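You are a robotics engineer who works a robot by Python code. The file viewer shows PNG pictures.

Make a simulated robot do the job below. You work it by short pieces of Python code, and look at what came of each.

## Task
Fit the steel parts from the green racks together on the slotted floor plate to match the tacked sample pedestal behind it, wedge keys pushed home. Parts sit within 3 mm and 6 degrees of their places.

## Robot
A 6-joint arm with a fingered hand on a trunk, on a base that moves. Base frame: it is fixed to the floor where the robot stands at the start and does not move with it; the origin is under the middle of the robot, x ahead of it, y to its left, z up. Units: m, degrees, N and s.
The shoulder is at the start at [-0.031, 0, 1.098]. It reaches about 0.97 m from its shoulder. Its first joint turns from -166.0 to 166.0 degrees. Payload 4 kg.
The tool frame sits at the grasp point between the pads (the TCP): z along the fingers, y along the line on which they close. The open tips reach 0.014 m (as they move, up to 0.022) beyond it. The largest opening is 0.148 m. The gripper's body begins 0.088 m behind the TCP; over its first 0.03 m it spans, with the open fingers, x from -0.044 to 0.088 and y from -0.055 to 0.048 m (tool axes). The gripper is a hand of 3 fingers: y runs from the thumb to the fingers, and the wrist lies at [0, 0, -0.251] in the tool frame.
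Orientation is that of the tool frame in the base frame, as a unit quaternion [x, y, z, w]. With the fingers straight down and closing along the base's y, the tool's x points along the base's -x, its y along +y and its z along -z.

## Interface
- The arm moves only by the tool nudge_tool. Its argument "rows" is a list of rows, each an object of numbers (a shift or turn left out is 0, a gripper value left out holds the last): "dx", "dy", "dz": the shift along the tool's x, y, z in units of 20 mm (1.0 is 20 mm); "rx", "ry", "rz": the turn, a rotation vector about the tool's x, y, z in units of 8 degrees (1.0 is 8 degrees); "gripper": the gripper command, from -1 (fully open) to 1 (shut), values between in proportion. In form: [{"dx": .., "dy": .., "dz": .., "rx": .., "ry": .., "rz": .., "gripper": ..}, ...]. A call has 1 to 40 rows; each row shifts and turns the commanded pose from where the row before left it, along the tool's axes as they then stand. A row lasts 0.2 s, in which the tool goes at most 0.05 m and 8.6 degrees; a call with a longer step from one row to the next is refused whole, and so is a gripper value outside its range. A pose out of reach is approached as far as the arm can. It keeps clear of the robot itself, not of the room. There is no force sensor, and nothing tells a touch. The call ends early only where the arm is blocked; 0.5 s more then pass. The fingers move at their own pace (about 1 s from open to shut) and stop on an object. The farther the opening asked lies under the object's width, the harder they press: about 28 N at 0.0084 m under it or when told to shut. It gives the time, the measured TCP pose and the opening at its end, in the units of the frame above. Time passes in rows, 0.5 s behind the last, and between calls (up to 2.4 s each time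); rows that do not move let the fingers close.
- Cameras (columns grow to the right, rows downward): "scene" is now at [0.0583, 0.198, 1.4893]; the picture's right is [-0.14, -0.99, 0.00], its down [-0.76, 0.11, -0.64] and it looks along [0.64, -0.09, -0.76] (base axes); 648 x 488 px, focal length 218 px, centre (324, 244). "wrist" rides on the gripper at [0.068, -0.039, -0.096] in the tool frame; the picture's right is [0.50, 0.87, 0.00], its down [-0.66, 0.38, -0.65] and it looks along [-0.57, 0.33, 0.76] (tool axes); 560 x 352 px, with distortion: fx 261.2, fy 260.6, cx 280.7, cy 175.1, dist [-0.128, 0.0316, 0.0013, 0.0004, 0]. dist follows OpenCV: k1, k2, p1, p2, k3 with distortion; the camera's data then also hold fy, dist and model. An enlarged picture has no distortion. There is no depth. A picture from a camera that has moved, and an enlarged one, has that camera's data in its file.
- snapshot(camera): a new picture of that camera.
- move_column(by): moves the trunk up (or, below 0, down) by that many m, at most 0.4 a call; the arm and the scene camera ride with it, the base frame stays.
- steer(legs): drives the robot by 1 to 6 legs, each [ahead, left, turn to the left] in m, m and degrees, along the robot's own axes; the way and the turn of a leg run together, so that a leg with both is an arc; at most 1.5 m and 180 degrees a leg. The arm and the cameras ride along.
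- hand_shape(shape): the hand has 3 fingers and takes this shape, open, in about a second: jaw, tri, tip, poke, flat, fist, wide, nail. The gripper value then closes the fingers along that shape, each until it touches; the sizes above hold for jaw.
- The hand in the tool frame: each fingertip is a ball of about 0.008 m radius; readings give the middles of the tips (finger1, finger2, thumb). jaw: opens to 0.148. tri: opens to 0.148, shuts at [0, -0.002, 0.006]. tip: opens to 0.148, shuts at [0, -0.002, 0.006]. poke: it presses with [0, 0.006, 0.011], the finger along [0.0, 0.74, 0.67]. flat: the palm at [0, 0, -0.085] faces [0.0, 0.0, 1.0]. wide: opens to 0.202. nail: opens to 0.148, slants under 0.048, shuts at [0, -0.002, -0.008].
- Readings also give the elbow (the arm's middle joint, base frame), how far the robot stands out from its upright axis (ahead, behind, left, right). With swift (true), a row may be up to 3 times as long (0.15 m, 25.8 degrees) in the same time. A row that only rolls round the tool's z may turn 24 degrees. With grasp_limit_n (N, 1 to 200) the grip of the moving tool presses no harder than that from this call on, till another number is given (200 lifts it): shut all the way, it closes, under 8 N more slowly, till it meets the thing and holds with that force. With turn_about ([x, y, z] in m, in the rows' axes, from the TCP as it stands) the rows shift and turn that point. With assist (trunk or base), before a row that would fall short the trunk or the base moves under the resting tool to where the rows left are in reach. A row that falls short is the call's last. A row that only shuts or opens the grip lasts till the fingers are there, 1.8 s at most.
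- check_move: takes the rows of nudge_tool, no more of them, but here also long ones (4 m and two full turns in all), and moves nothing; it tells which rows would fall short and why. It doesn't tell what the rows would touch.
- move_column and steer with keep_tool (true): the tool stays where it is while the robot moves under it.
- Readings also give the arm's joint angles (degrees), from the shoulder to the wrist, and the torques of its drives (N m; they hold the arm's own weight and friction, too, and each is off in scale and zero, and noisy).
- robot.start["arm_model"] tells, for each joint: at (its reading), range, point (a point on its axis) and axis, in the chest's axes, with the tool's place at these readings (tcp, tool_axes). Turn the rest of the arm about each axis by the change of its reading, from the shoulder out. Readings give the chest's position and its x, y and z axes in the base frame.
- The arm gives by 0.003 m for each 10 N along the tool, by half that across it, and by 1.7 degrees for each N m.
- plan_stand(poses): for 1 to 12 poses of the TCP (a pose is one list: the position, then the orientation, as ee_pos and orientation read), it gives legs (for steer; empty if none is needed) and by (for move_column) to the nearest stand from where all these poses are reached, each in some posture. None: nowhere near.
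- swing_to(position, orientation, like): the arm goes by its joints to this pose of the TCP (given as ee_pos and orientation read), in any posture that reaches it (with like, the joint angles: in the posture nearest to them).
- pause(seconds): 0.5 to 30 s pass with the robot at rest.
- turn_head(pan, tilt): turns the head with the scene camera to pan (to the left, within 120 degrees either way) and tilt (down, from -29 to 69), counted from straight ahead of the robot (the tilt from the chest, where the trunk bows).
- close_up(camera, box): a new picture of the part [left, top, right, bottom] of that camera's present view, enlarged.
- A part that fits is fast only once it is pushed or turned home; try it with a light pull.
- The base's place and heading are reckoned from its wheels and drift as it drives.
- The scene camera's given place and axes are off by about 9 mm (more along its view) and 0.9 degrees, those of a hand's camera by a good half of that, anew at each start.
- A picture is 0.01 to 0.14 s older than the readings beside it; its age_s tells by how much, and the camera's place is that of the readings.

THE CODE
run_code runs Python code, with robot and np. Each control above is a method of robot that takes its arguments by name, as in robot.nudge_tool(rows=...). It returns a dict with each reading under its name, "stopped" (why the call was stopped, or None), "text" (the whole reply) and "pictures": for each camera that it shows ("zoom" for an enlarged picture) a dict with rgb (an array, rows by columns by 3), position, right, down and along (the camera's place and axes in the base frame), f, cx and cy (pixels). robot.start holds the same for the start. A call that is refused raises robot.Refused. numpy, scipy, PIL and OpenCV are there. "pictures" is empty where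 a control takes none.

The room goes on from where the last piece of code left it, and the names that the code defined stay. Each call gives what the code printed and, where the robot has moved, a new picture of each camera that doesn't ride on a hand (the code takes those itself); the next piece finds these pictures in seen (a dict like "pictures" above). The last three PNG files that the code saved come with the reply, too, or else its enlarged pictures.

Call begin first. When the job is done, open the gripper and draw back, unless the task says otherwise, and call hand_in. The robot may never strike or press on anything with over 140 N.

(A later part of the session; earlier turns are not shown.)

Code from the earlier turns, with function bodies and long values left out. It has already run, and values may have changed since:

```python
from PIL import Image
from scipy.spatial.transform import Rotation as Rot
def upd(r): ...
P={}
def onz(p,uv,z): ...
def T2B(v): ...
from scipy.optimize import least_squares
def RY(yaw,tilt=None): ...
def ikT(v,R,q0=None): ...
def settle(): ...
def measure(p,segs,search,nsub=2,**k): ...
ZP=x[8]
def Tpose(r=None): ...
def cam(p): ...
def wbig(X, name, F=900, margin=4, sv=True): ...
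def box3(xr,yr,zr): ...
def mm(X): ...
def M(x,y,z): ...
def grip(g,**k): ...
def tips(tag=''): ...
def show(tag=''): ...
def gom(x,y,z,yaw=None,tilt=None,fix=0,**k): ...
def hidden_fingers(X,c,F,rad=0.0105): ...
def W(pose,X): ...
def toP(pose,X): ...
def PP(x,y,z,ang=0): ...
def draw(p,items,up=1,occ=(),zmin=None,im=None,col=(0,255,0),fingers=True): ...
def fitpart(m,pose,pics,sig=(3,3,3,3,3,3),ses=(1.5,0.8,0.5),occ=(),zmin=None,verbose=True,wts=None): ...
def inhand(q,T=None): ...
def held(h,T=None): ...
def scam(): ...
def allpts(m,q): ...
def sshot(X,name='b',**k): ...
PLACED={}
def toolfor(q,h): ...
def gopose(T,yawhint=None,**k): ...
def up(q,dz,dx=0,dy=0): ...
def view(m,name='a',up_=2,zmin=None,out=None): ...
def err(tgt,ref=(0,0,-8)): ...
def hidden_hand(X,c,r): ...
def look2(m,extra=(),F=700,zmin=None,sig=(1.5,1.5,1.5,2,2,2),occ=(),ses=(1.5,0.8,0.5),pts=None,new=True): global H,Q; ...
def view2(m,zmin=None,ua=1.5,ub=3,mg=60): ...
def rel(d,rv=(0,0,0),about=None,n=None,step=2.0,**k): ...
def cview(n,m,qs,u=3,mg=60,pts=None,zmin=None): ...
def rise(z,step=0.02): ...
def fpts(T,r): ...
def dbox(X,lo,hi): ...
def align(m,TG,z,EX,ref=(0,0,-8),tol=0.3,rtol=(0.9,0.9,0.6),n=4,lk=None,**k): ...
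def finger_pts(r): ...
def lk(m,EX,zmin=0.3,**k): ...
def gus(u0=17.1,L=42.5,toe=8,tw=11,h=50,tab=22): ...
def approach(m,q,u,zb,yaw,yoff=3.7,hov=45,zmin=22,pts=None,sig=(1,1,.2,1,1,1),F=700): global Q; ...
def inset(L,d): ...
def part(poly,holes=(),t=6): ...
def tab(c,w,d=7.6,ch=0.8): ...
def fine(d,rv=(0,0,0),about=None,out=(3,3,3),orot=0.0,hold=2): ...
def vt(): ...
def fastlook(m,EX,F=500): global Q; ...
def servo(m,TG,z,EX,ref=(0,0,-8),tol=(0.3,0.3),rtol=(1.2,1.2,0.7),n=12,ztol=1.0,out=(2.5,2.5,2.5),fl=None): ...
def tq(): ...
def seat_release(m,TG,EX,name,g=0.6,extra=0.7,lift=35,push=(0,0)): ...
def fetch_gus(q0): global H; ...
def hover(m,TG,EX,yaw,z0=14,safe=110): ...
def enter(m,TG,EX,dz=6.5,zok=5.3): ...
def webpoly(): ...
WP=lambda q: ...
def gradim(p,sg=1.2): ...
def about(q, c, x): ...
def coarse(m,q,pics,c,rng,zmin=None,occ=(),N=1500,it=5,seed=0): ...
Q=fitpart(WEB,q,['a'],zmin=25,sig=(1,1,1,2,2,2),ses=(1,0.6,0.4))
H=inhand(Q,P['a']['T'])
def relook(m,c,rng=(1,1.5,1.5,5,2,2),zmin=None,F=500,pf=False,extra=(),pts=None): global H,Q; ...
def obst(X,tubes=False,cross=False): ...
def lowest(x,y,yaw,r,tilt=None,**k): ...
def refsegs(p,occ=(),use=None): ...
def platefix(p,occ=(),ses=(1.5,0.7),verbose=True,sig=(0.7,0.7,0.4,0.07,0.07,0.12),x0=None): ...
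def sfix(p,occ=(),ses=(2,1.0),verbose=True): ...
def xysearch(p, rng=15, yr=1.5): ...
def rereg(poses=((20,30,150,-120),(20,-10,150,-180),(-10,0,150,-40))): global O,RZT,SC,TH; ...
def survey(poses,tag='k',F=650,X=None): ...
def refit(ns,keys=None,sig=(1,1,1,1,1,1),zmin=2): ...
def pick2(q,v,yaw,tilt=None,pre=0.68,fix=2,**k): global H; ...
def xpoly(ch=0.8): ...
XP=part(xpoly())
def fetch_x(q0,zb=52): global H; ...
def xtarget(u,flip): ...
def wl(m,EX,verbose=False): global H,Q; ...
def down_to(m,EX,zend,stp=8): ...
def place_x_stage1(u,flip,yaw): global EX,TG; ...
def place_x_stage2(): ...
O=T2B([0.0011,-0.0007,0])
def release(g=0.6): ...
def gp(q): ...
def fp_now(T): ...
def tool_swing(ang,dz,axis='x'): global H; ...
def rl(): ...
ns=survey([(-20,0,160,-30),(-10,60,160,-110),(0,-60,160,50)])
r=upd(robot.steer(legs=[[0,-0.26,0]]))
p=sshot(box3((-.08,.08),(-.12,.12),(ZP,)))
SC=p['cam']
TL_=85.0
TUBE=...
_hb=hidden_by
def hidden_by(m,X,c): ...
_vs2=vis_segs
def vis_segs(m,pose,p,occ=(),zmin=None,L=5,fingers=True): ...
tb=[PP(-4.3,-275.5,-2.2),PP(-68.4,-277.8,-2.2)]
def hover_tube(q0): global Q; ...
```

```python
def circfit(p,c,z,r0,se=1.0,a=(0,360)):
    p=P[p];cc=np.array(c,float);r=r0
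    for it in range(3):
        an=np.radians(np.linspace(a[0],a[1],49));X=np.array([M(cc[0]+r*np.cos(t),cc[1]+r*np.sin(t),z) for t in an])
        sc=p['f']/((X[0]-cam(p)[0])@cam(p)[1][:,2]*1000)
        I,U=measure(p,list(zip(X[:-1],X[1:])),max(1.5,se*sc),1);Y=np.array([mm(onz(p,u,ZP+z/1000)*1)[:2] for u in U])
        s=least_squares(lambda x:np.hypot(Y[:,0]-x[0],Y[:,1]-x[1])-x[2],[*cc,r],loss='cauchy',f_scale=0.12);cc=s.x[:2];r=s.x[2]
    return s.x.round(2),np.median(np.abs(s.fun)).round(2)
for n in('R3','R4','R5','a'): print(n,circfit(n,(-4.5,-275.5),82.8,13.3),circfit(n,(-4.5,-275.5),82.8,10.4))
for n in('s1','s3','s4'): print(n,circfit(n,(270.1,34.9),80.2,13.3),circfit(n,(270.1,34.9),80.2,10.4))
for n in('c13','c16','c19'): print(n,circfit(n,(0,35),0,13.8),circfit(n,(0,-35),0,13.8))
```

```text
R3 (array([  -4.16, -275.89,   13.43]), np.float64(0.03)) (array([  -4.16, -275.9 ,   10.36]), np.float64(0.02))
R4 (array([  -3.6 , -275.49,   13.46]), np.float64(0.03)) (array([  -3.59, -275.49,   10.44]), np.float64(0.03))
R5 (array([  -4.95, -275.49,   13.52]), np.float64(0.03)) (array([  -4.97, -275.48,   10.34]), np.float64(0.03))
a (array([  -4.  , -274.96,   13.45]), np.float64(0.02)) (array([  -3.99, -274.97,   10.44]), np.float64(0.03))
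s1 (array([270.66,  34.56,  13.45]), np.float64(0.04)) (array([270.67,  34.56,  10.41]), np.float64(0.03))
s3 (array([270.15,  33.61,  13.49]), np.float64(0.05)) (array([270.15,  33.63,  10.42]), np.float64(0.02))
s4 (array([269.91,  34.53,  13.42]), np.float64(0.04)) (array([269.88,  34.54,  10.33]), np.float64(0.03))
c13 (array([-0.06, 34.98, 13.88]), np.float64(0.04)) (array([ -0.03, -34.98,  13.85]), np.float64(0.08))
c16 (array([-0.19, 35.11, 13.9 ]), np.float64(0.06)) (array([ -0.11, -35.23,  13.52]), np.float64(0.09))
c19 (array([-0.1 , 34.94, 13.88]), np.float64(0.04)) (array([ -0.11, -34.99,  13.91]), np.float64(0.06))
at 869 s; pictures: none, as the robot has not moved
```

```python
_vs3=vis_segs
def vis_segs(m,pose,p,occ=(),zmin=None,L=5,fingers=True):
    if not m.get('tube'): return _vs2(m,pose,p,occ,zmin,L,fingers)
    c=cam(p)[0];cp=toP(pose,c);A=[];B=[];ro=13.44;d=np.hypot(cp[0],cp[1]);a0=np.arctan2(cp[1],cp[0]);da=np.arccos(min(ro/d,1))
    def circ(r,z,a,b,n):
        an=np.linspace(a,b,n+1);Pp=np.c_[r*np.cos(an),r*np.sin(an),np.full(n+1,z)];A.extend(Pp[:-1]);B.extend(Pp[1:])
    circ(ro+0.08,TL_,0,2*np.pi,24);circ(10.48,TL_,0,2*np.pi,20);circ(ro+0.04,0.0,a0-da*0.9,a0+da*0.9,12)
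    for s in(-1,1):
        zs=np.linspace(0,TL_,15);e=[ro*np.cos(a0+s*da),ro*np.sin(a0+s*da)]
        A.extend([[*e,z] for z in zs[:-1]]);B.extend([[*e,z] for z in zs[1:]])
    A=np.array(A);B=np.array(B);ok=np.ones(len(A),bool);r=p.get('r') or p.get('rr');F=finger_pts(r) if fingers else None
    for s in(0.15,0.85):
        Xw=W(pose,A*(1-s)+B*s)
        if F is not None: ok&=~hidden_fingers(Xw,c,F,0.0095)
        if 'rr' in p: ok&=~hidden_hand(Xw,c,r)
        for m2,p2 in occ:
            if m2 is not m or np.linalg.norm(p2[0]-pose[0])>0.005: ok&=~hidden_by(m2,toP(p2,Xw),toP(p2,c))
        if zmin is not None: ok&=Xw[:,2]>ZP+zmin/1000
    return A[ok],B[ok]
g=fitpart(TUBE,tb[0],['a'],sig=(2,2,1,.1,.1,.01))
def pick_tube(g,depth=6):
    v=W(g,(0,0,TL_-depth+6))[0];pick2(g,v,0,pre=0.55)
    rel([0,0,10],step=2);tips();relook(TUBE,(0,0,80),rng=(2,2,3,4,4,0.01),F=700)
pick_tube(g);view(TUBE,up_=1.5);show()
```

```text
fit [  -4.2 -275.    -1.9] ang -0.00 lean(x,y) [-0.   -0.03] n [84] res [0.03] sd [0.08 0.05 0.16 0.04 0.05 0.01]
at grasp t 870.4  [  -4.1 -274.8   83.4] yaw -0.05 tilt [-0.02  0.06] w 0.0425 J [25.5, 9.2, 0.0, 125.7, 6.2, 37.3, -119.4]
 tri w 0.0215 [[16.3, 8.5, 5.3], [-14.3, 9.4, 4.8], [0.5, -15.9, 5.1]]
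 tri w 0.0215 [[16.3, 8.5, 5.3], [-16.1, 8.6, 5.5], [0.5, -15.9, 5.1]]
 coarse [-0.11  1.44  1.09 -0.93  0.07  0.01] score 0.9
 fit [  -5.4 -275.3    9.4] ang -0.02 lean(x,y) [0.11 0.96] n [60] res [0.04] sd [0.07 0.05 0.14 0.04 0.06 2.  ]
 H [-0.  -0.1 83.6]
 t 874.6  [  -5.2 -275.3   93. ] yaw -0.09 tilt [-0.    0.13] w 0.0215 J [25.7, 8.0, 0.0, 125.4, 6.0, 38.9, -119.3]
at 875 s; pictures: scene, a.png
```

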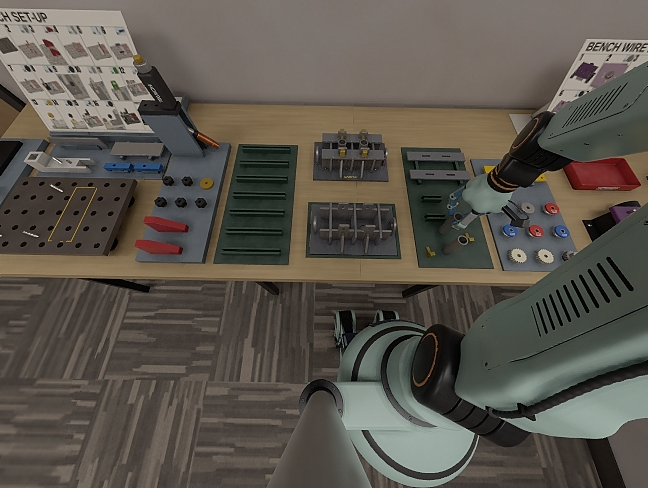

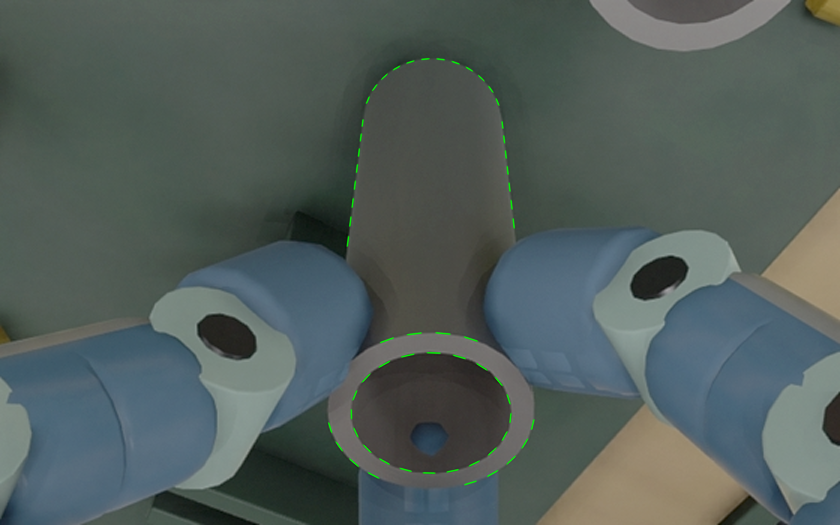

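```python
rise(195);TG=PP(0,35,0);gom(0,35,195,0,step=0.02);settle()
EX=box3((-0.04,.04),(0.0,.075),(ZP+.06,))
USE=['web','x']
relook(TUBE,(0,0,80),rng=(1,1,1,2,2,0.01),F=700,pf=True,extra=EX)
look2(TUBE,EX,new=False,sig=(1,1,1,1,1,.01),ses=(1,.6,.4));err(TG,(0,0,0));view2(TUBE,ua=1.2,ub=2.5)
for z in(3,0,-2,-3.5,-5):
    T=toolfor(up(TG,z),H);print(z,round(obst(fp_now(T)),1),[round(obst(fpts(T,r)),1) for r in(20,22,24)])
```

```text
plate [-0.06 -0.45 -0.64 -0.03  0.02 -0.01] n 256 res 0.11
 coarse [ 0.31  0.81 -0.2  -0.52  0.01 -0.01] score 0.83
 fit [ -1.1  36.7 110.9] ang 0.01 lean(x,y) [0.19 1.47] n [52] res [0.05] sd [0.08 0.06 0.17 0.05 0.06 2.  ]
 H [-0.  -0.1 83.6]
 plate [-0.06 -0.45 -0.64 -0.03  0.02 -0.01] n 256 res 0.11
 scene [ 0.03 -0.2   0.41 -0.02 -0.02 -0.02] n 415 res 0.12
 fit [ -1.1  36.7 111.1] ang 0.01 lean(x,y) [0.14 1.48] n [53, 44] res [0.04, 0.19] sd [0.06 0.04 0.11 0.04 0.05 0.01]
  ERR at ref [ -1.08   1.67 111.05] rot [-1.48  0.14  0.02]
3 2.2 [np.float64(0.8), np.float64(-0.6), np.float64(-2.0)]
0 0.7 [np.float64(-0.6), np.float64(-2.0), np.float64(-3.3)]
-2 -0.1 [np.float64(-1.6), np.float64(-2.9), np.float64(-4.1)]
-3.5 -1.0 [np.float64(-2.3), np.float64(-3.6), np.float64(-4.7)]
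-5 -1.7 [np.float64(-3.1), np.float64(-4.2), np.float64(-5.2)]
at 880 s; pictures: scene, v.png
```

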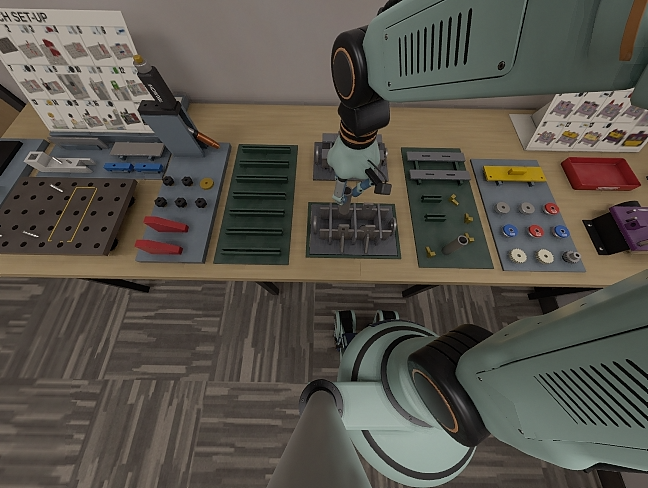

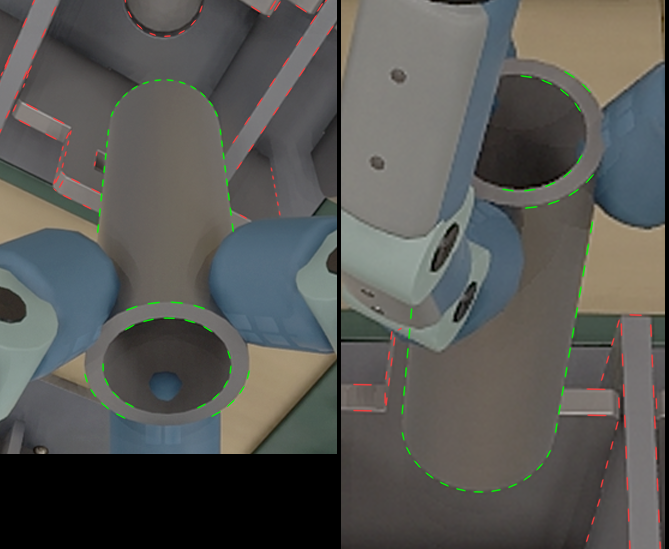

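```python
rel([1.1,-1.7,0],[1.7,-0.1,0],W(Q,(0,0,0)));rel([0,0,-60],step=8);rel([0,0,-45],step=4);show()
def tl_(m,EX,verbose=False):
    global H,Q
    q=held(H);p=wbig(np.r_[allpts(m,q),EX],'a',700,sv=False);platefix(p,[(m,q)],verbose=verbose,sig=(1.2,1.2,1,.07,.07,.12));q=held(H,p['T'])
    Q=fitpart(m,q,[p],sig=(1,1,.2,1,1,.01),ses=(1.2,0.7,0.4),occ=list(PLACED.values()),verbose=verbose);H=inhand(Q,p['T'])
tl_(TUBE,EX,True);err(TG,(0,0,0));view(TUBE,up_=1.6)
Image.fromarray(cview('a',TUBE,[Q],3,40)).save('v1.png')
```

```text
t 886.5  [ 0.6 30.7 90.2] yaw 0.29 tilt [1.78 0.17] w 0.0212 J [-22.2, 8.2, 0.0, 125.4, -2.7, 37.7, -65.5]
 plate [ 0.07  0.05 -0.46 -0.11 -0.04 -0.02] n 141 res 0.09
 fit [ 0.5 33.7  6.2] ang 0.33 lean(x,y) [ 0.08 -0.78] n [48] res [0.03] sd [0.08 0.05 0.13 0.05 0.06 0.01]
  ERR at ref [ 0.48 -1.29  6.21] rot [0.78 0.07 0.33]
at 887 s; pictures: scene, a.png, v1.png
```

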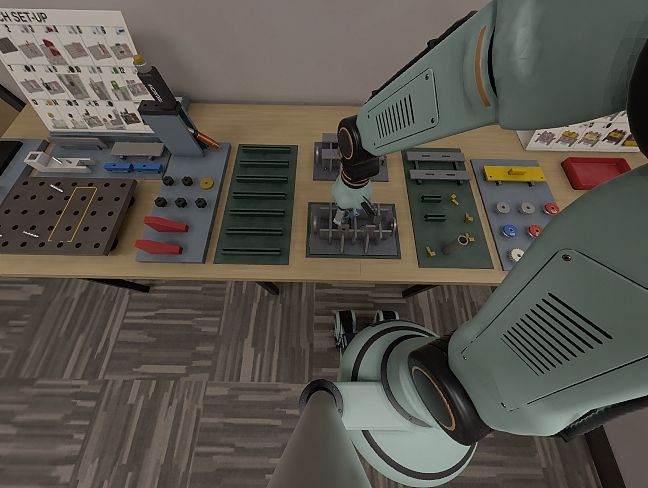

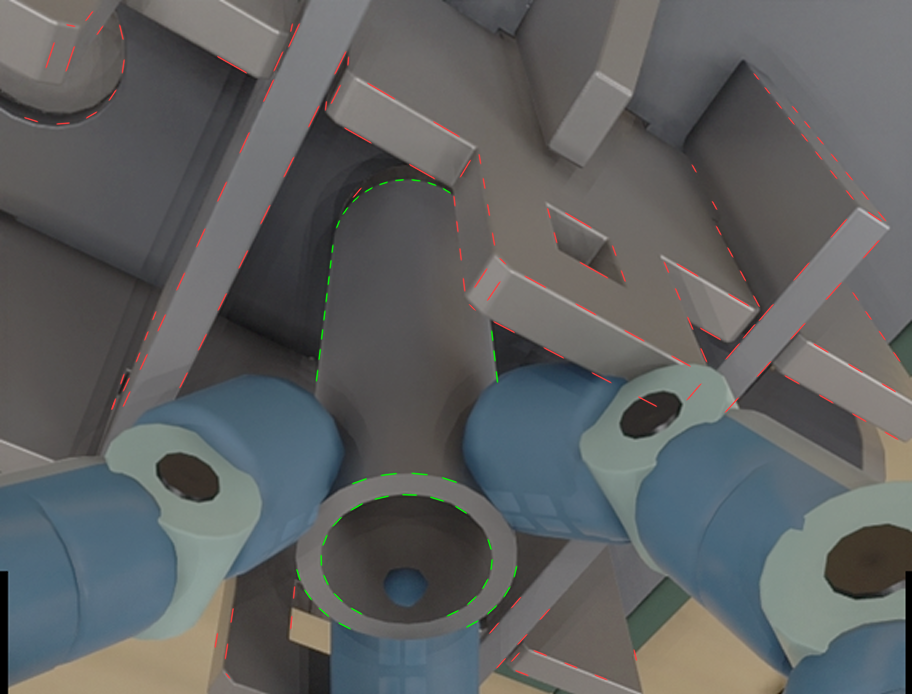

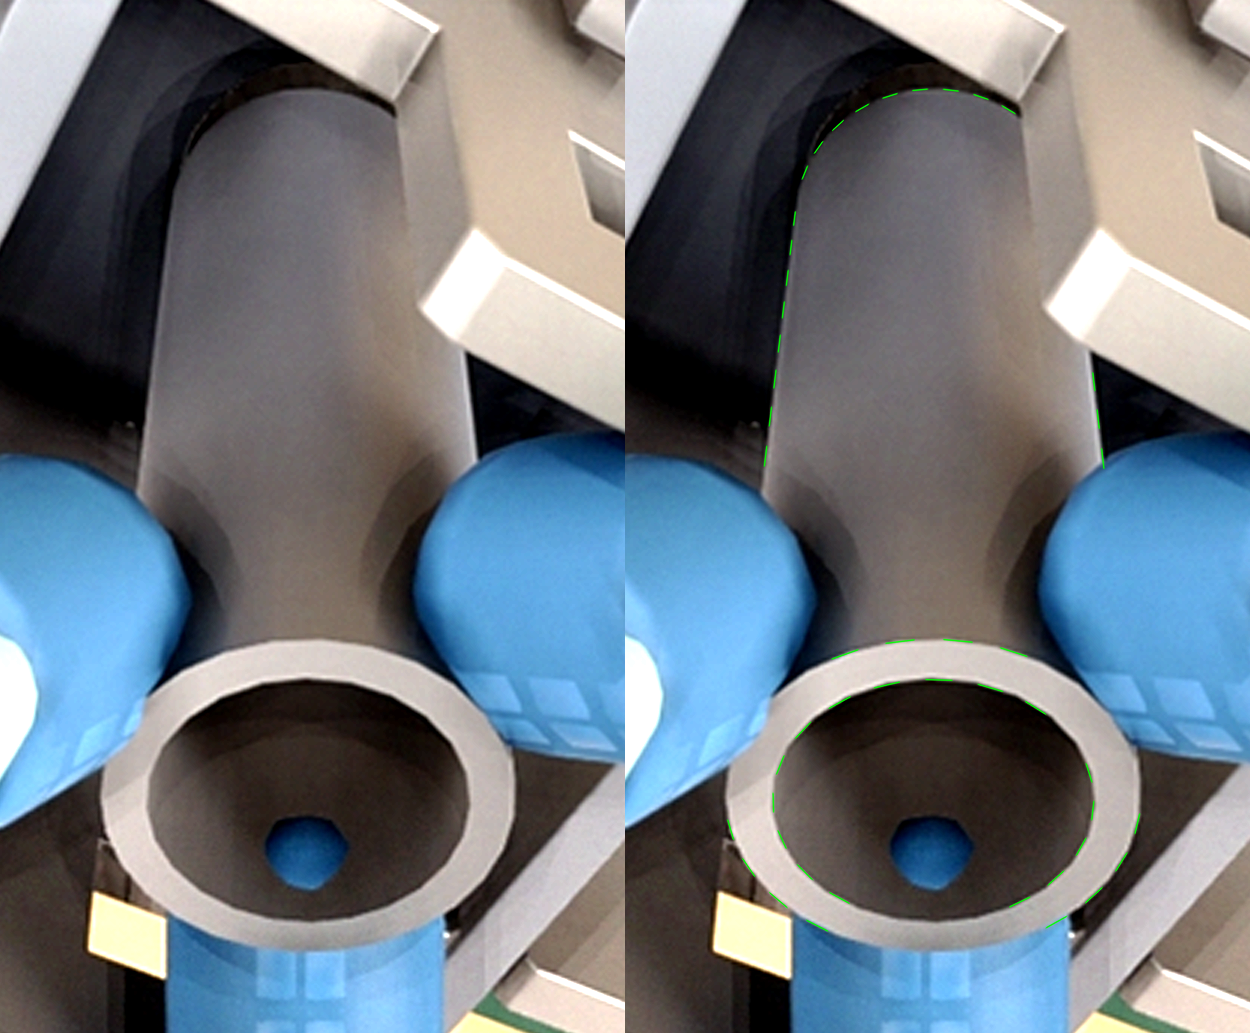

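```python
def tube_in():
    ok=servo(TUBE,TG,3.0,EX,ref=(0,0,0),tol=(0.27,0.27),rtol=(1.0,1.0,9),fl=tl_,n=16,out=(1.6,1.6,3),ztol=0.9)
    if not ok: return False
    t0=tq();rel([0,0,-(mm(Q[0])[2]+2.3)],step=0.8);show();tips();print(t0,tq(),obst(fp_now(Tpose())))
    global H
    q=held(H);p=wbig(np.r_[allpts(TUBE,q),EX],'a',700,sv=False);platefix(p,[(TUBE,q)],sig=(1.2,1.2,1,.07,.07,.12));q=held(H,p['T'])
    globals()['Q']=fitpart(TUBE,q,[p],sig=(1,1,2,1,1,.01),ses=(1.5,0.7,0.4),occ=list(PLACED.values()),zmin=0.5)
    Image.fromarray(cview('a',TUBE,[Q],2.5,40,zmin=0)).save('v1.png');return True
tube_in()
```

```text
servo 15 False [ 1.42 -0.36  4.39] [-0.59  0.02  0.19]
at 903 s; pictures: scene, 1372_zoom.png, 1374_zoom.png, 1375_zoom.png
```

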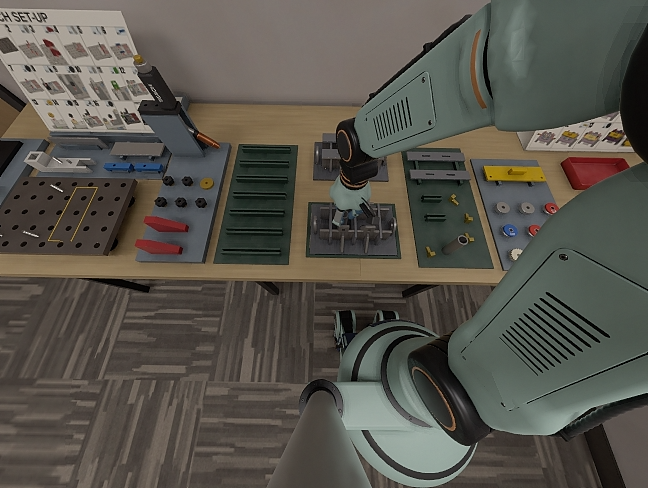

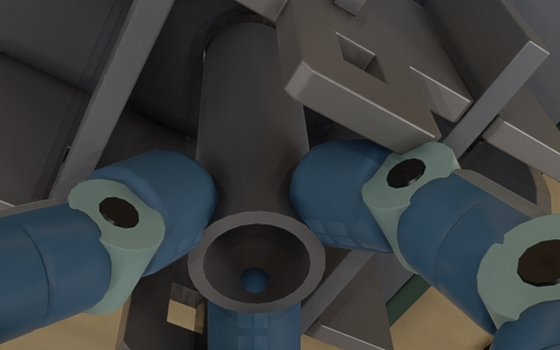

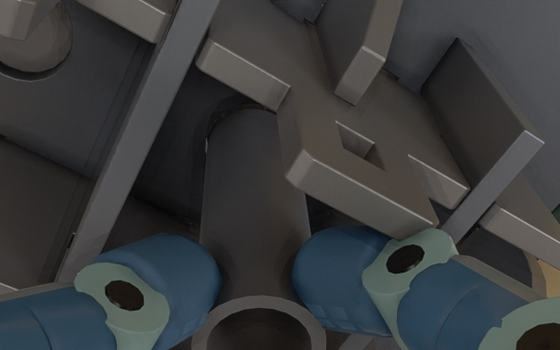

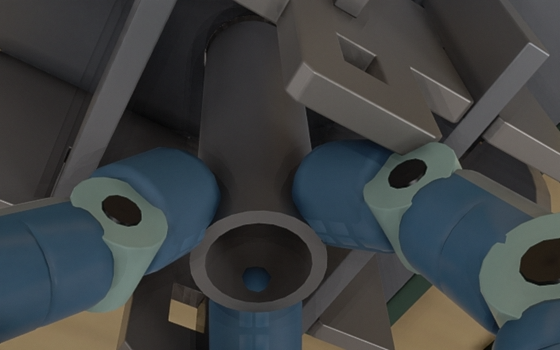

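```python
def servo(m,TG,z,EX,ref=(0,0,-8),tol=(0.3,0.3),rtol=(1.2,1.2,0.7),n=12,ztol=1.0,out=(2.5,2.5,2.5),fl=None,verbose=False):
    hist=[]
    for i in range(n):
        (fl or fastlook)(m,EX);e=(W(Q,ref)-W(TG,ref))[0]*1000-[0,0,z];rv=np.degrees((Q[1]*TG[1].inv()).as_rotvec())
        bad=np.abs(e)>[tol[0],tol[1],ztol];rb=np.abs(rv)>rtol;ok=not(bad.any() or rb.any());hist.append(e.round(1).tolist())
        if ok or i==n-1: print(' servo',i,ok,e.round(2),rv.round(2),hist if verbose else '');return ok
        d=np.where(bad,-e*np.where(np.abs(e)<1.5,0.55,0.85),0)
        fine(d,np.where(rb,-rv*0.85,0),W(Q,ref),out=np.where(bad,out,0))
def tube_in():
    ok=servo(TUBE,TG,3.5,EX,ref=(0,0,0),tol=(0.3,0.3),rtol=(1.1,1.1,9),fl=tl_,n=20,out=(2.2,2.5,2.5),ztol=1.4,verbose=True)
    if not ok: return False
    t0=tq();rel([0,0,-(mm(Q[0])[2]+2.3)],step=0.8);show();tips();print(t0,tq(),obst(fp_now(Tpose())))
    tube_look();return True
def tube_look():
    global Q
    q=held(H);p=wbig(np.r_[allpts(TUBE,q),EX],'a',700,sv=False);platefix(p,[(TUBE,q)],sig=(1.2,1.2,1,.07,.07,.12));q=held(H,p['T'])
    Q=fitpart(TUBE,q,[p],sig=(1,1,2,1,1,.01),ses=(1.5,0.7,0.4),occ=list(PLACED.values()),zmin=0.5)
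    Image.fromarray(cview('a',TUBE,[Q],2.5,40,zmin=0)).save('v1.png')
tube_in()
```

```text
servo 16 True [ 0.22 -0.23  0.24] [-0.92  0.8   0.46] [[1.4, -0.4, 0.9], [1.4, -0.5, 0.9], [1.0, -0.7, 0.8], [0.9, -0.5, 0.5], [0.5, -0.0, 0.4], [0.5, -0.1, 0.5], [-0.0, -0.6, 0.4], [-0.6, 0.2, 0.2], [-2.0, -0.5, 0.3], [-1.7, -0.1, 0.1], [0.3, -0.7, 0.5], [0.3, 0.9, 0.3], [0.1, 0.7, 0.7], [-1.1, 0.6, 0.1], [0.3, 0.2, 0.3], [-0.1, -0.5, 1.6], [0.2, -0.2, 0.2]]
 t 923.1  [-0.2 31.4 85.1] yaw 0.35 tilt [ 5.4  -0.54] w 0.0233 J [-20.0, 7.9, 0.0, 127.2, 3.4, 34.3, -72.7]
 tri w 0.0233 [[13.3, 12.7, 5.1], [-16.6, 11.9, 5.9], [-0.1, -13.0, 3.4]]
[-2.27  3.34] [2.88 5.84] 1.688993726607137
 plate [ 0.43 -0.32  1.06  0.03  0.07  0.03] n 113 res 0.14
 fit [ 0.7 35.6  3.2] ang 0.46 lean(x,y) [0.56 0.49] n [48] res [0.05] sd [0.14 0.08 0.15 0.06 0.09 0.01]
at 923 s; pictures: scene, v1.png
```

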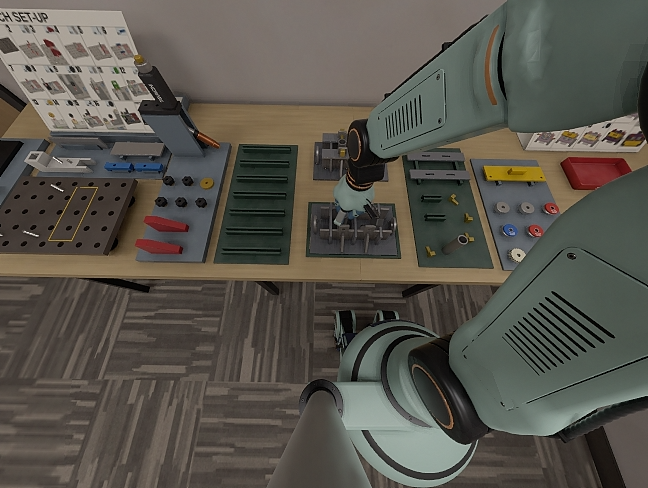

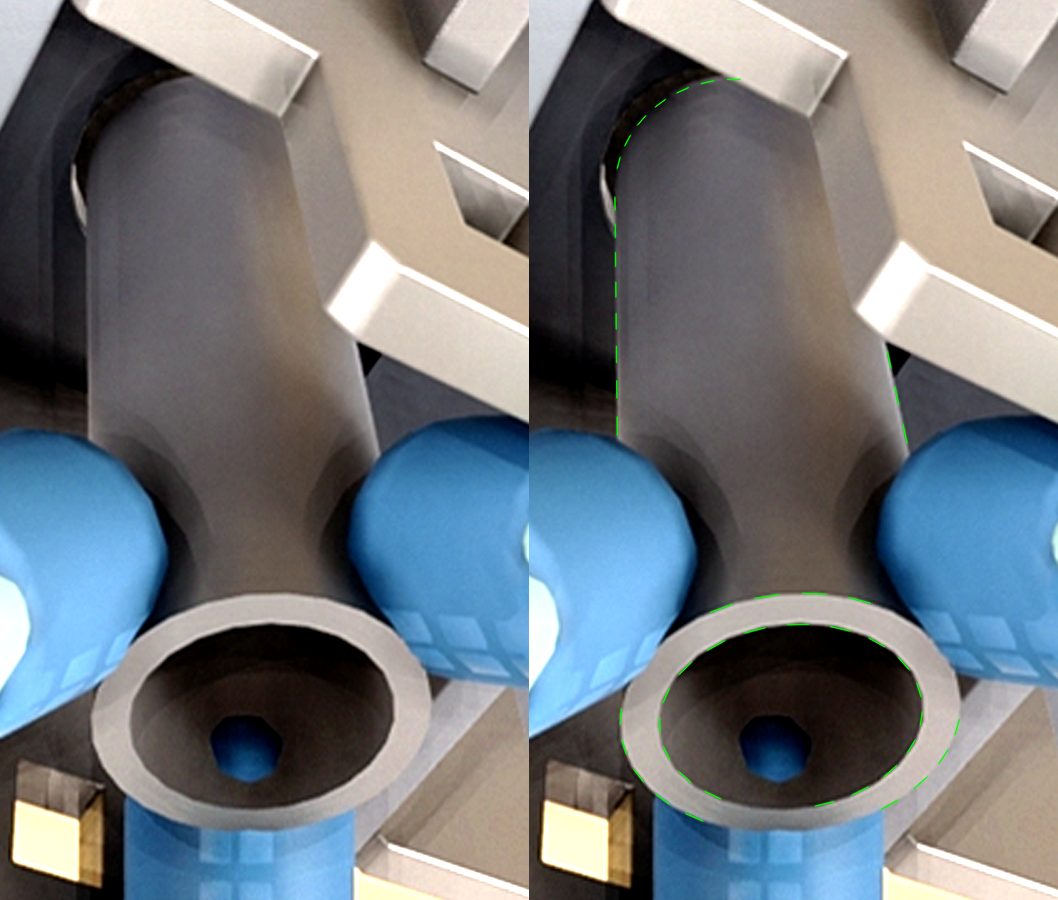

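```python
for i in range(3):
    rel([0,0,8],step=2);show();print(tq());tips()
relook(TUBE,(0,0,80),rng=(3,3,3,6,6,0.01),F=700,pf=True,extra=EX);view(TUBE,up_=1.5)
```

```text
t 924.4  [ 0.1 31.1 85.1] yaw 0.37 tilt [ 4.69 -0.4 ] w 0.0234 J [-20.4, 7.8, 0.0, 127.1, 2.1, 34.8, -71.3]
[-4.59  1.38]
 tri w 0.0234 [[13.3, 12.7, 5.1], [-16.6, 11.9, 5.9], [-0.1, -13.0, 3.4]]
 t 925.7  [-0.7 25.7 89. ] yaw 0.23 tilt [4.15 0.21] w 0.023 J [-20.3, 7.6, 0.0, 126.8, 1.5, 36.0, -70.7]
[-11.88  -4.04]
 tri w 0.023 [[14.4, 12.0, 5.2], [-17.0, 10.4, 5.3], [-0.1, -14.7, 3.8]]
 t 927.0  [-0.3 25.6 95.6] yaw 0.24 tilt [4.02 0.1 ] w 0.0229 J [-20.4, 6.8, 0.0, 126.5, 1.2, 37.0, -70.4]
[-12.94  -5.03]
 tri w 0.0229 [[14.0, 10.6, 4.8], [-17.0, 10.4, 5.3], [0.3, -13.9, 4.8]]
 plate [ 0.12  1.04 -0.1   0.01  0.   -0.02] n 69 res 0.12
 coarse [ 0.24 -0.79 -0.71  1.13 -0.04 -0.01] score 0.83
 fit [-0.7 30.  12.3] ang 0.28 lean(x,y) [1.21 0.46] n [51] res [0.04] sd [0.09 0.06 0.16 0.05 0.07 2.  ]
 H [ 0.4 -2.5 83.3]
at 927 s; pictures: scene, a.png
```

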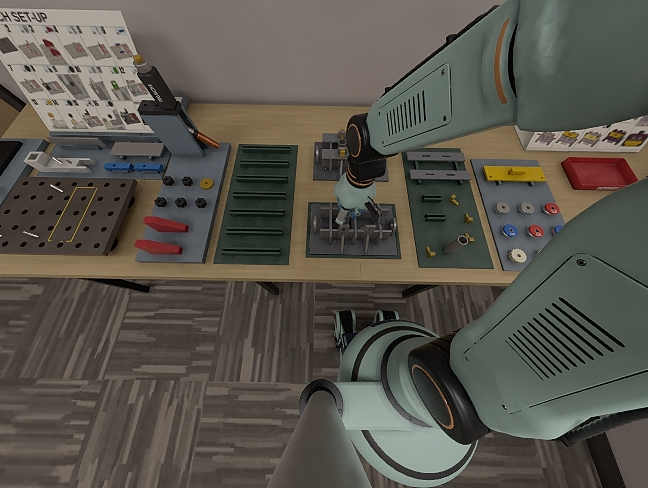

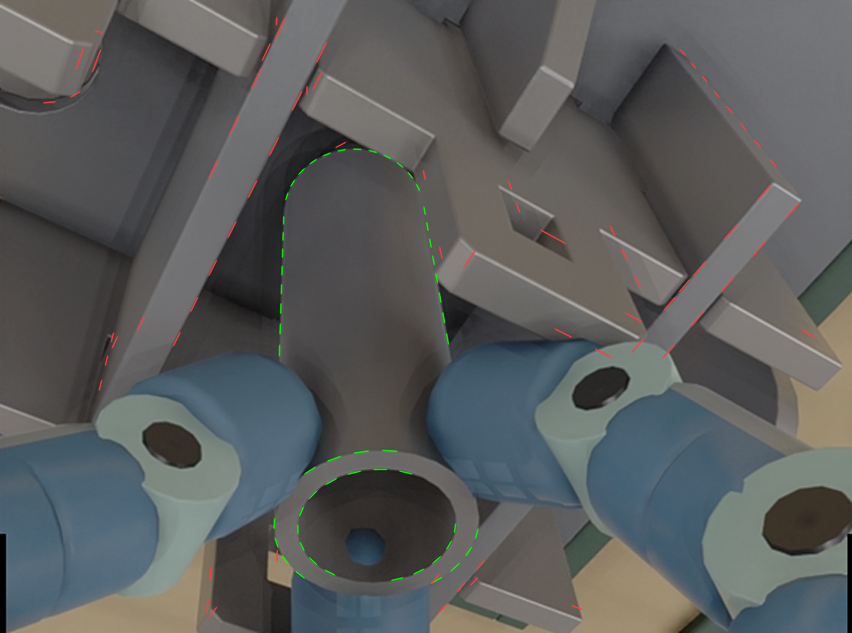

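```python
rel([0,3,0]);rise(200,step=0.012);gom(0,-150,200,0);settle()
b=sshot(box3((-.08,.08),(-.12,.12),(ZP,)));USE=['lug'];sfix(b,ses=(3,1.5,1))
old=dict(PLACED)
im=draw('b',list(PLACED.values()),2.2,occ=list(PLACED.values()),zmin=1);Image.fromarray(im).save('e1.png')
gom(0,-40,200,40);settle();p=wbig(box3((-.085,.085),(-.12,.12),(ZP,ZP+.07)),'k0',650,sv=False);platefix(p,[(TUBE,held(H))],sig=(1,1,1,.07,.07,.12))
Image.fromarray(draw('k0',list(PLACED.values()),1.6,occ=list(PLACED.values()),zmin=1)).save('e2.png')
```

```text
scene [ 0.28 -0.09 -0.39  0.   -0.01 -0.02] n 85 res 0.16
 plate [-1.05  1.34 -1.43  0.    0.01  0.11] n 32 res 0.12
at 935 s; pictures: scene, e1.png, e2.png
```

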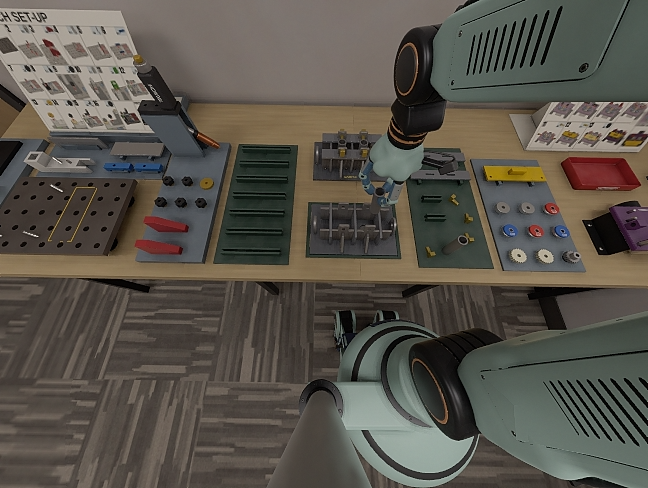

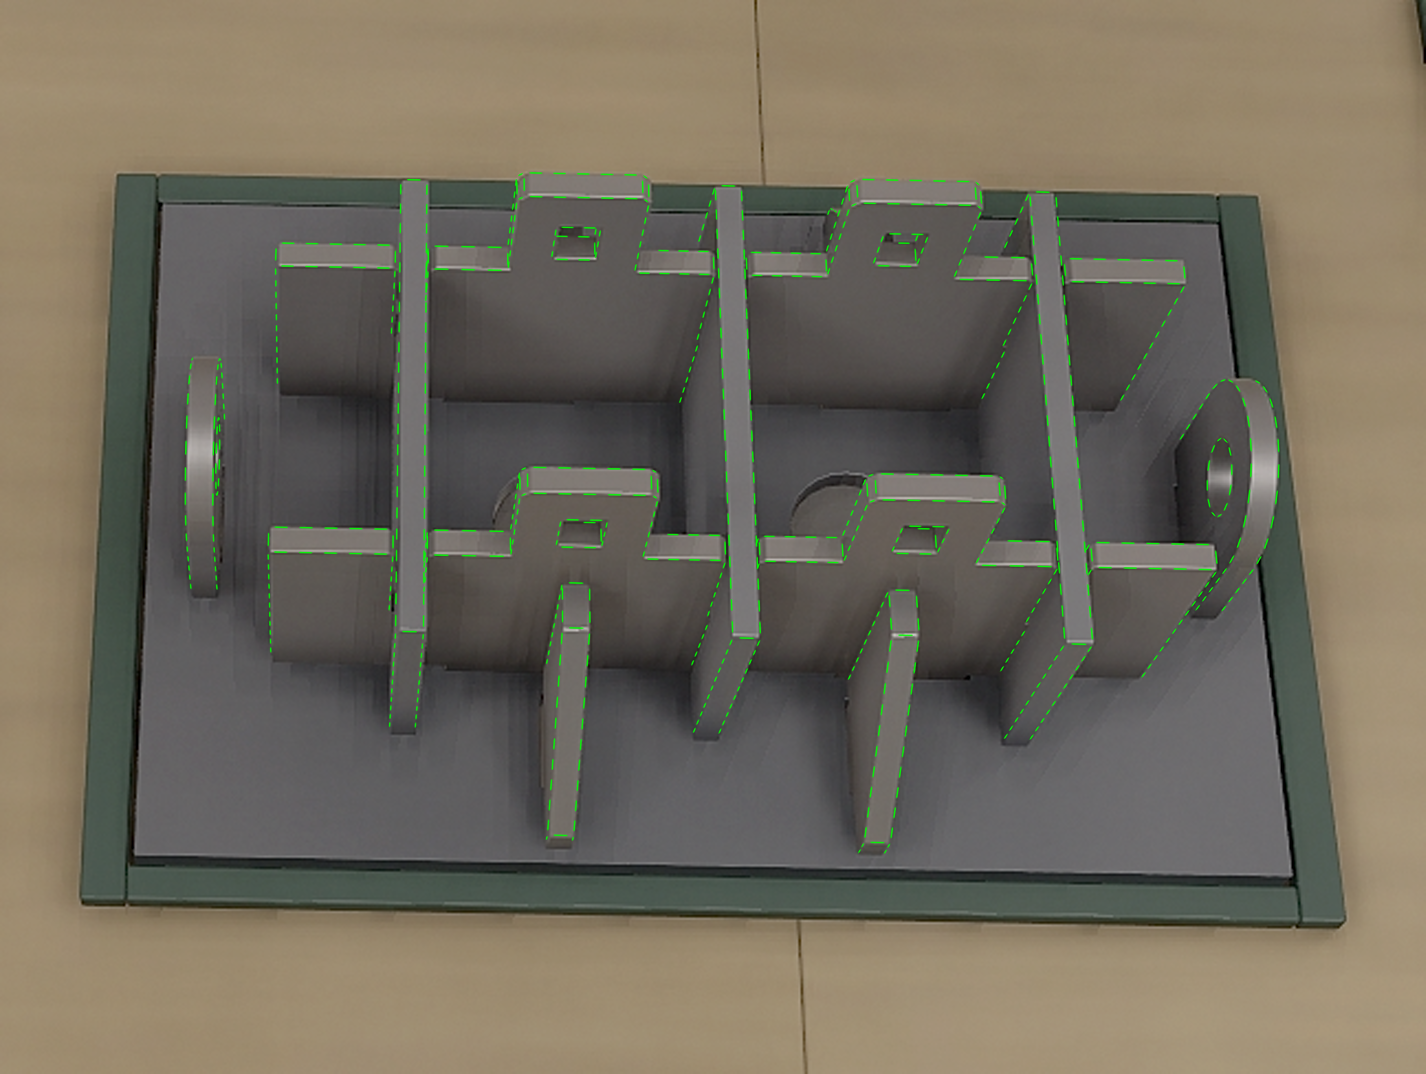

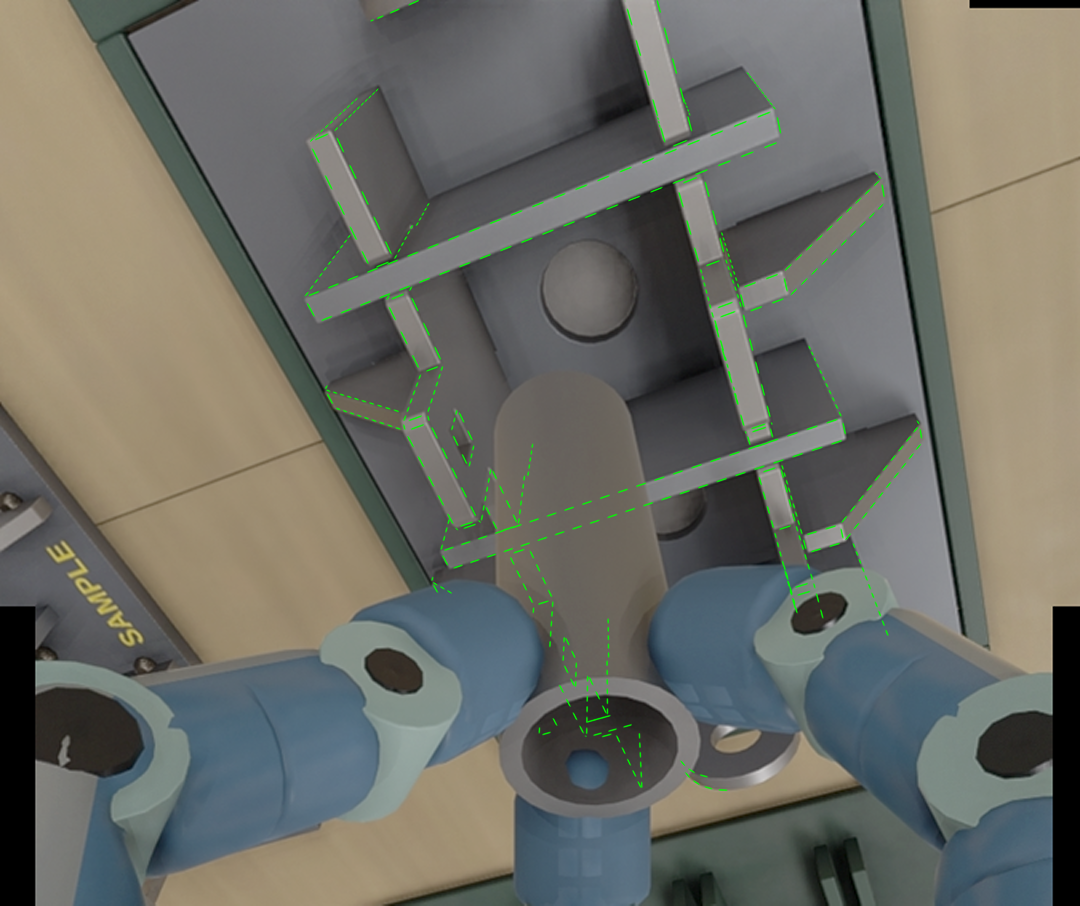

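```python
def shiftO(x):
    global O
    O=T2B([-x[0]/1000,-x[1]/1000,0])
ns=survey([(-10,0,200,-30),(0,60,200,-110),(0,-60,200,55)])
USE=['lug','g'];xs=[]
for n in ns:
    oc=[(TUBE,held(H,P[n]['T']))];xs.append(platefix(n,oc,sig=(2,2,1,.07,.07,.12),ses=(3,1.5,0.7)))
for k in ['webF','webN','xL','xC','xR']:
    m,q=PLACED[k];print(k,end='')
    PLACED[k]=(m,fitpart(m,q,ns,sig=(1,1,.5,1,1,1),zmin=5,occ=[v for k2,v in PLACED.items() if k2!=k]+[(TUBE,held(H,P[n]['T'])) for n in ns],ses=(1.5,0.8,0.5)))
shiftO(np.mean(xs,0));USE=['web','x']
```

```text
plate [-1.02  0.77 -1.84  0.01  0.08  0.08] n 145 res 0.13
 plate [-1.93  1.1  -1.97 -0.    0.02 -0.02] n 115 res 0.13
 plate [-1.9   1.54 -1.83 -0.    0.02 -0.01] n 103 res 0.16
webF fit [34.6 -0.2 -0.2] ang 89.84 lean(x,y) [ 0.08 -0.03] n [98, 99, 103] res [0.22, 0.09, 0.09] sd [0.07 0.05 0.07 0.04 0.06 0.02]
webN fit [-34.5  -0.    0.2] ang 89.91 lean(x,y) [-0.16  0.15] n [186, 109, 106] res [0.11, 0.18, 0.14] sd [0.05 0.03 0.06 0.03 0.04 0.01]
xL fit [ 0.3 69.7 -0.8] ang 179.87 lean(x,y) [-0.12  0.  ] n [62, 76, 1] res [0.06, 0.06, 0.04] sd [0.06 0.1  0.07 0.1  0.08 0.03]
xC fit [ 0.   0.7 -0.8] ang 179.72 lean(x,y) [-0.08 -0.65] n [38, 46, 55] res [0.1, 0.08, 0.1] sd [0.05 0.1  0.07 0.1  0.09 0.05]
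xR fit [ -0.2 -69.3  -0.7] ang -0.16 lean(x,y) [ 0.15 -0.41] n [68, 5, 77] res [0.1, 0.49, 0.05] sd [0.05 0.08 0.06 0.08 0.08 0.03]
at 947 s; pictures: scene, 1458_zoom.png, 1461_zoom.png, 1462_zoom.png
```

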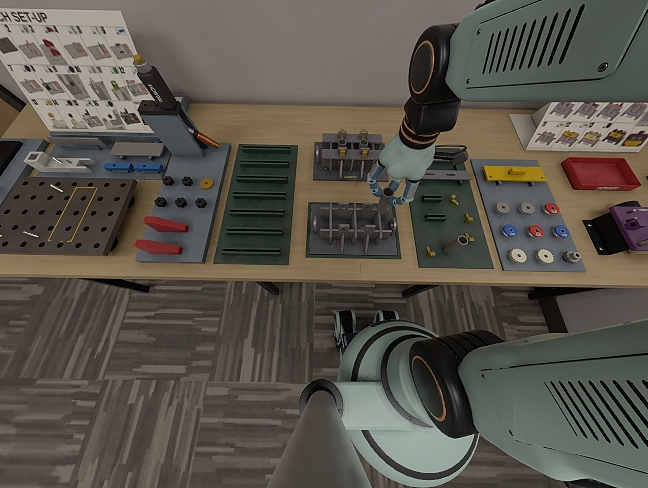

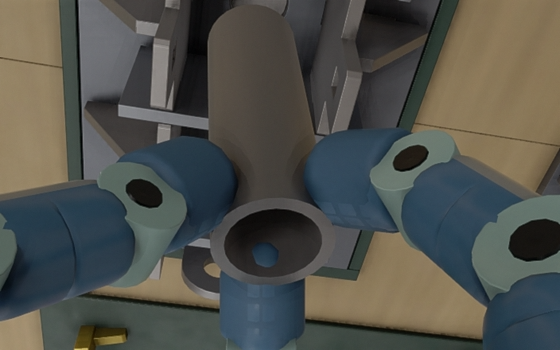

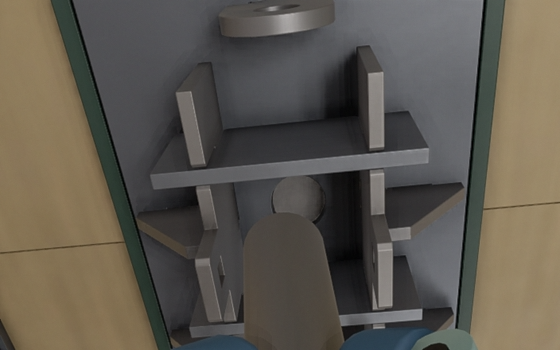

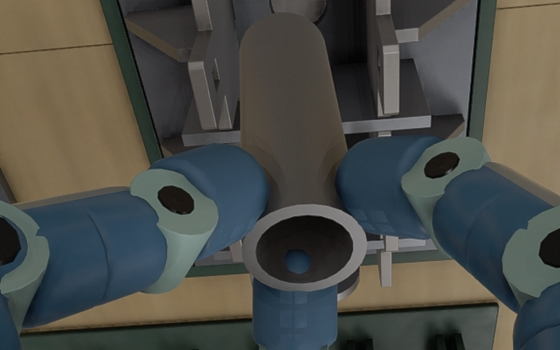

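```python
def shiftO(x):
    global O
    O=T2B([-x[0]/1000,-x[1]/1000,-x[2]/1000])
shiftO([0,0,-1.7])
class Abort(Exception): pass
def servo(m,TG,z,EX,ref=(0,0,-8),tol=(0.3,0.3),rtol=(1.2,1.2,0.7),n=12,ztol=1.0,out=(2.5,2.5,2.5),fl=None,verbose=False):
    hist=[];t0=tq()
    for i in range(n):
        if np.abs(tq()-t0).max()>2.5 and abs((tq()-t0)[1])>1.5: print('LOAD',t0,tq(),hist);rel([0,0,6]);raise Abort()
        (fl or fastlook)(m,EX);e=(W(Q,ref)-W(TG,ref))[0]*1000-[0,0,z];rv=np.degrees((Q[1]*TG[1].inv()).as_rotvec())
        bad=np.abs(e)>[tol[0],tol[1],ztol];rb=np.abs(rv)>rtol;ok=not(bad.any() or rb.any());hist.append(e.round(1).tolist())
        if ok or i==n-1: print(' servo',i,ok,e.round(2),rv.round(2),hist if verbose else '');return ok
        d=np.where(bad,-e*np.where(np.abs(e)<1.5,0.55,0.85),0)
        fine(d,np.where(rb,-rv*0.85,0),W(Q,ref),out=np.where(bad,out,0))
def tube_hover(yc):
    global TG,EX,H
    TG=(M(0,yc-1.5,0),Rot.from_euler('x',-8,degrees=True));EX=box3((-0.04,.04),((yc-35)/1000,(yc+40)/1000),(ZP+.06,))
    gom(0,yc+10,200,0,[-5,0,0],step=0.02,astep=5);settle()
    relook(TUBE,(0,0,80),rng=(2,2,2,4,4,0.01),F=700,pf=True,extra=EX)
    look2(TUBE,EX,new=False,sig=(1,1,1,1,1,.01),ses=(1,.6,.4))
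    t,R=Tpose();ax=Q[1].apply([0,0,1]);a=np.cross(ax,TG[1].apply([0,0,1]));Rn=Rot.from_rotvec(a)*Q[1]
    TG=(TG[0],Rn)
    for z in(30,20,10,4,0,-3):
        T=toolfor(up(TG,z),H);print(z,round(obst(fp_now(T)),1),[round(obst(fpts(T,r)),1) for r in(22,25)],end='; ')
    gopose(toolfor(up(TG,100),H),0,step=0.01);gopose(toolfor(up(TG,25),H),0,step=0.008);show();print(tq())
    tl_(TUBE,EX,True);err(TG,(0,0,0));view(TUBE,up_=1.5)
tube_hover(35)
```

```text
plate [ 0.24  0.35  0.07 -0.03 -0.02  0.05] n 268 res 0.08
 coarse [ 0.27  1.37 -0.45 -0.83  0.39  0.01] score 0.85
 fit [ -1.4  34.9 118.4] ang 0.12 lean(x,y) [ 1.38 10.22] n [55] res [0.04] sd [0.07 0.06 0.15 0.05 0.06 2.  ]
 H [ 0.8 -2.3 83.5]
 plate [ 0.23  0.34  0.08 -0.03 -0.03  0.05] n 266 res 0.08
 scene [ 0.03 -0.12  0.46 -0.03 -0.02  0.01] n 422 res 0.11
 fit [ -1.4  34.9 118.6] ang 0.12 lean(x,y) [ 1.34 10.21] n [55, 45] res [0.05, 0.16] sd [0.06 0.04 0.1  0.04 0.05 0.01]
30 15.6 [np.float64(12.5), np.float64(11.2)]; 20 9.5 [np.float64(5.6), np.float64(3.7)]; 10 5.7 [np.float64(1.6), np.float64(0.4)]; 4 4.1 [np.float64(0.2), np.float64(-0.2)]; 0 3.3 [np.float64(-0.1), np.float64(-0.2)]; -3 2.9 [np.float64(-0.1), np.float64(-0.2)];  t 953.8  [ -1.3  40.2 108.2] yaw 0.21 tilt [-2.52 -1.21] w 0.0215 J [-26.9, 6.9, 0.0, 123.6, -10.2, 42.1, -55.3]
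[-13.61  -5.09]
 plate [ 0.34  0.    0.02 -0.03 -0.04 -0.03] n 175 res 0.08
 fit [ 0.1 34.1 25. ] ang 0.11 lean(x,y) [0.2  7.77] n [47] res [0.04] sd [0.09 0.06 0.12 0.05 0.07 0.01]
  ERR at ref [ 0.07  0.64 25.03] rot [ 0.2   0.17 -0.23]
at 954 s; pictures: scene, a.png
```

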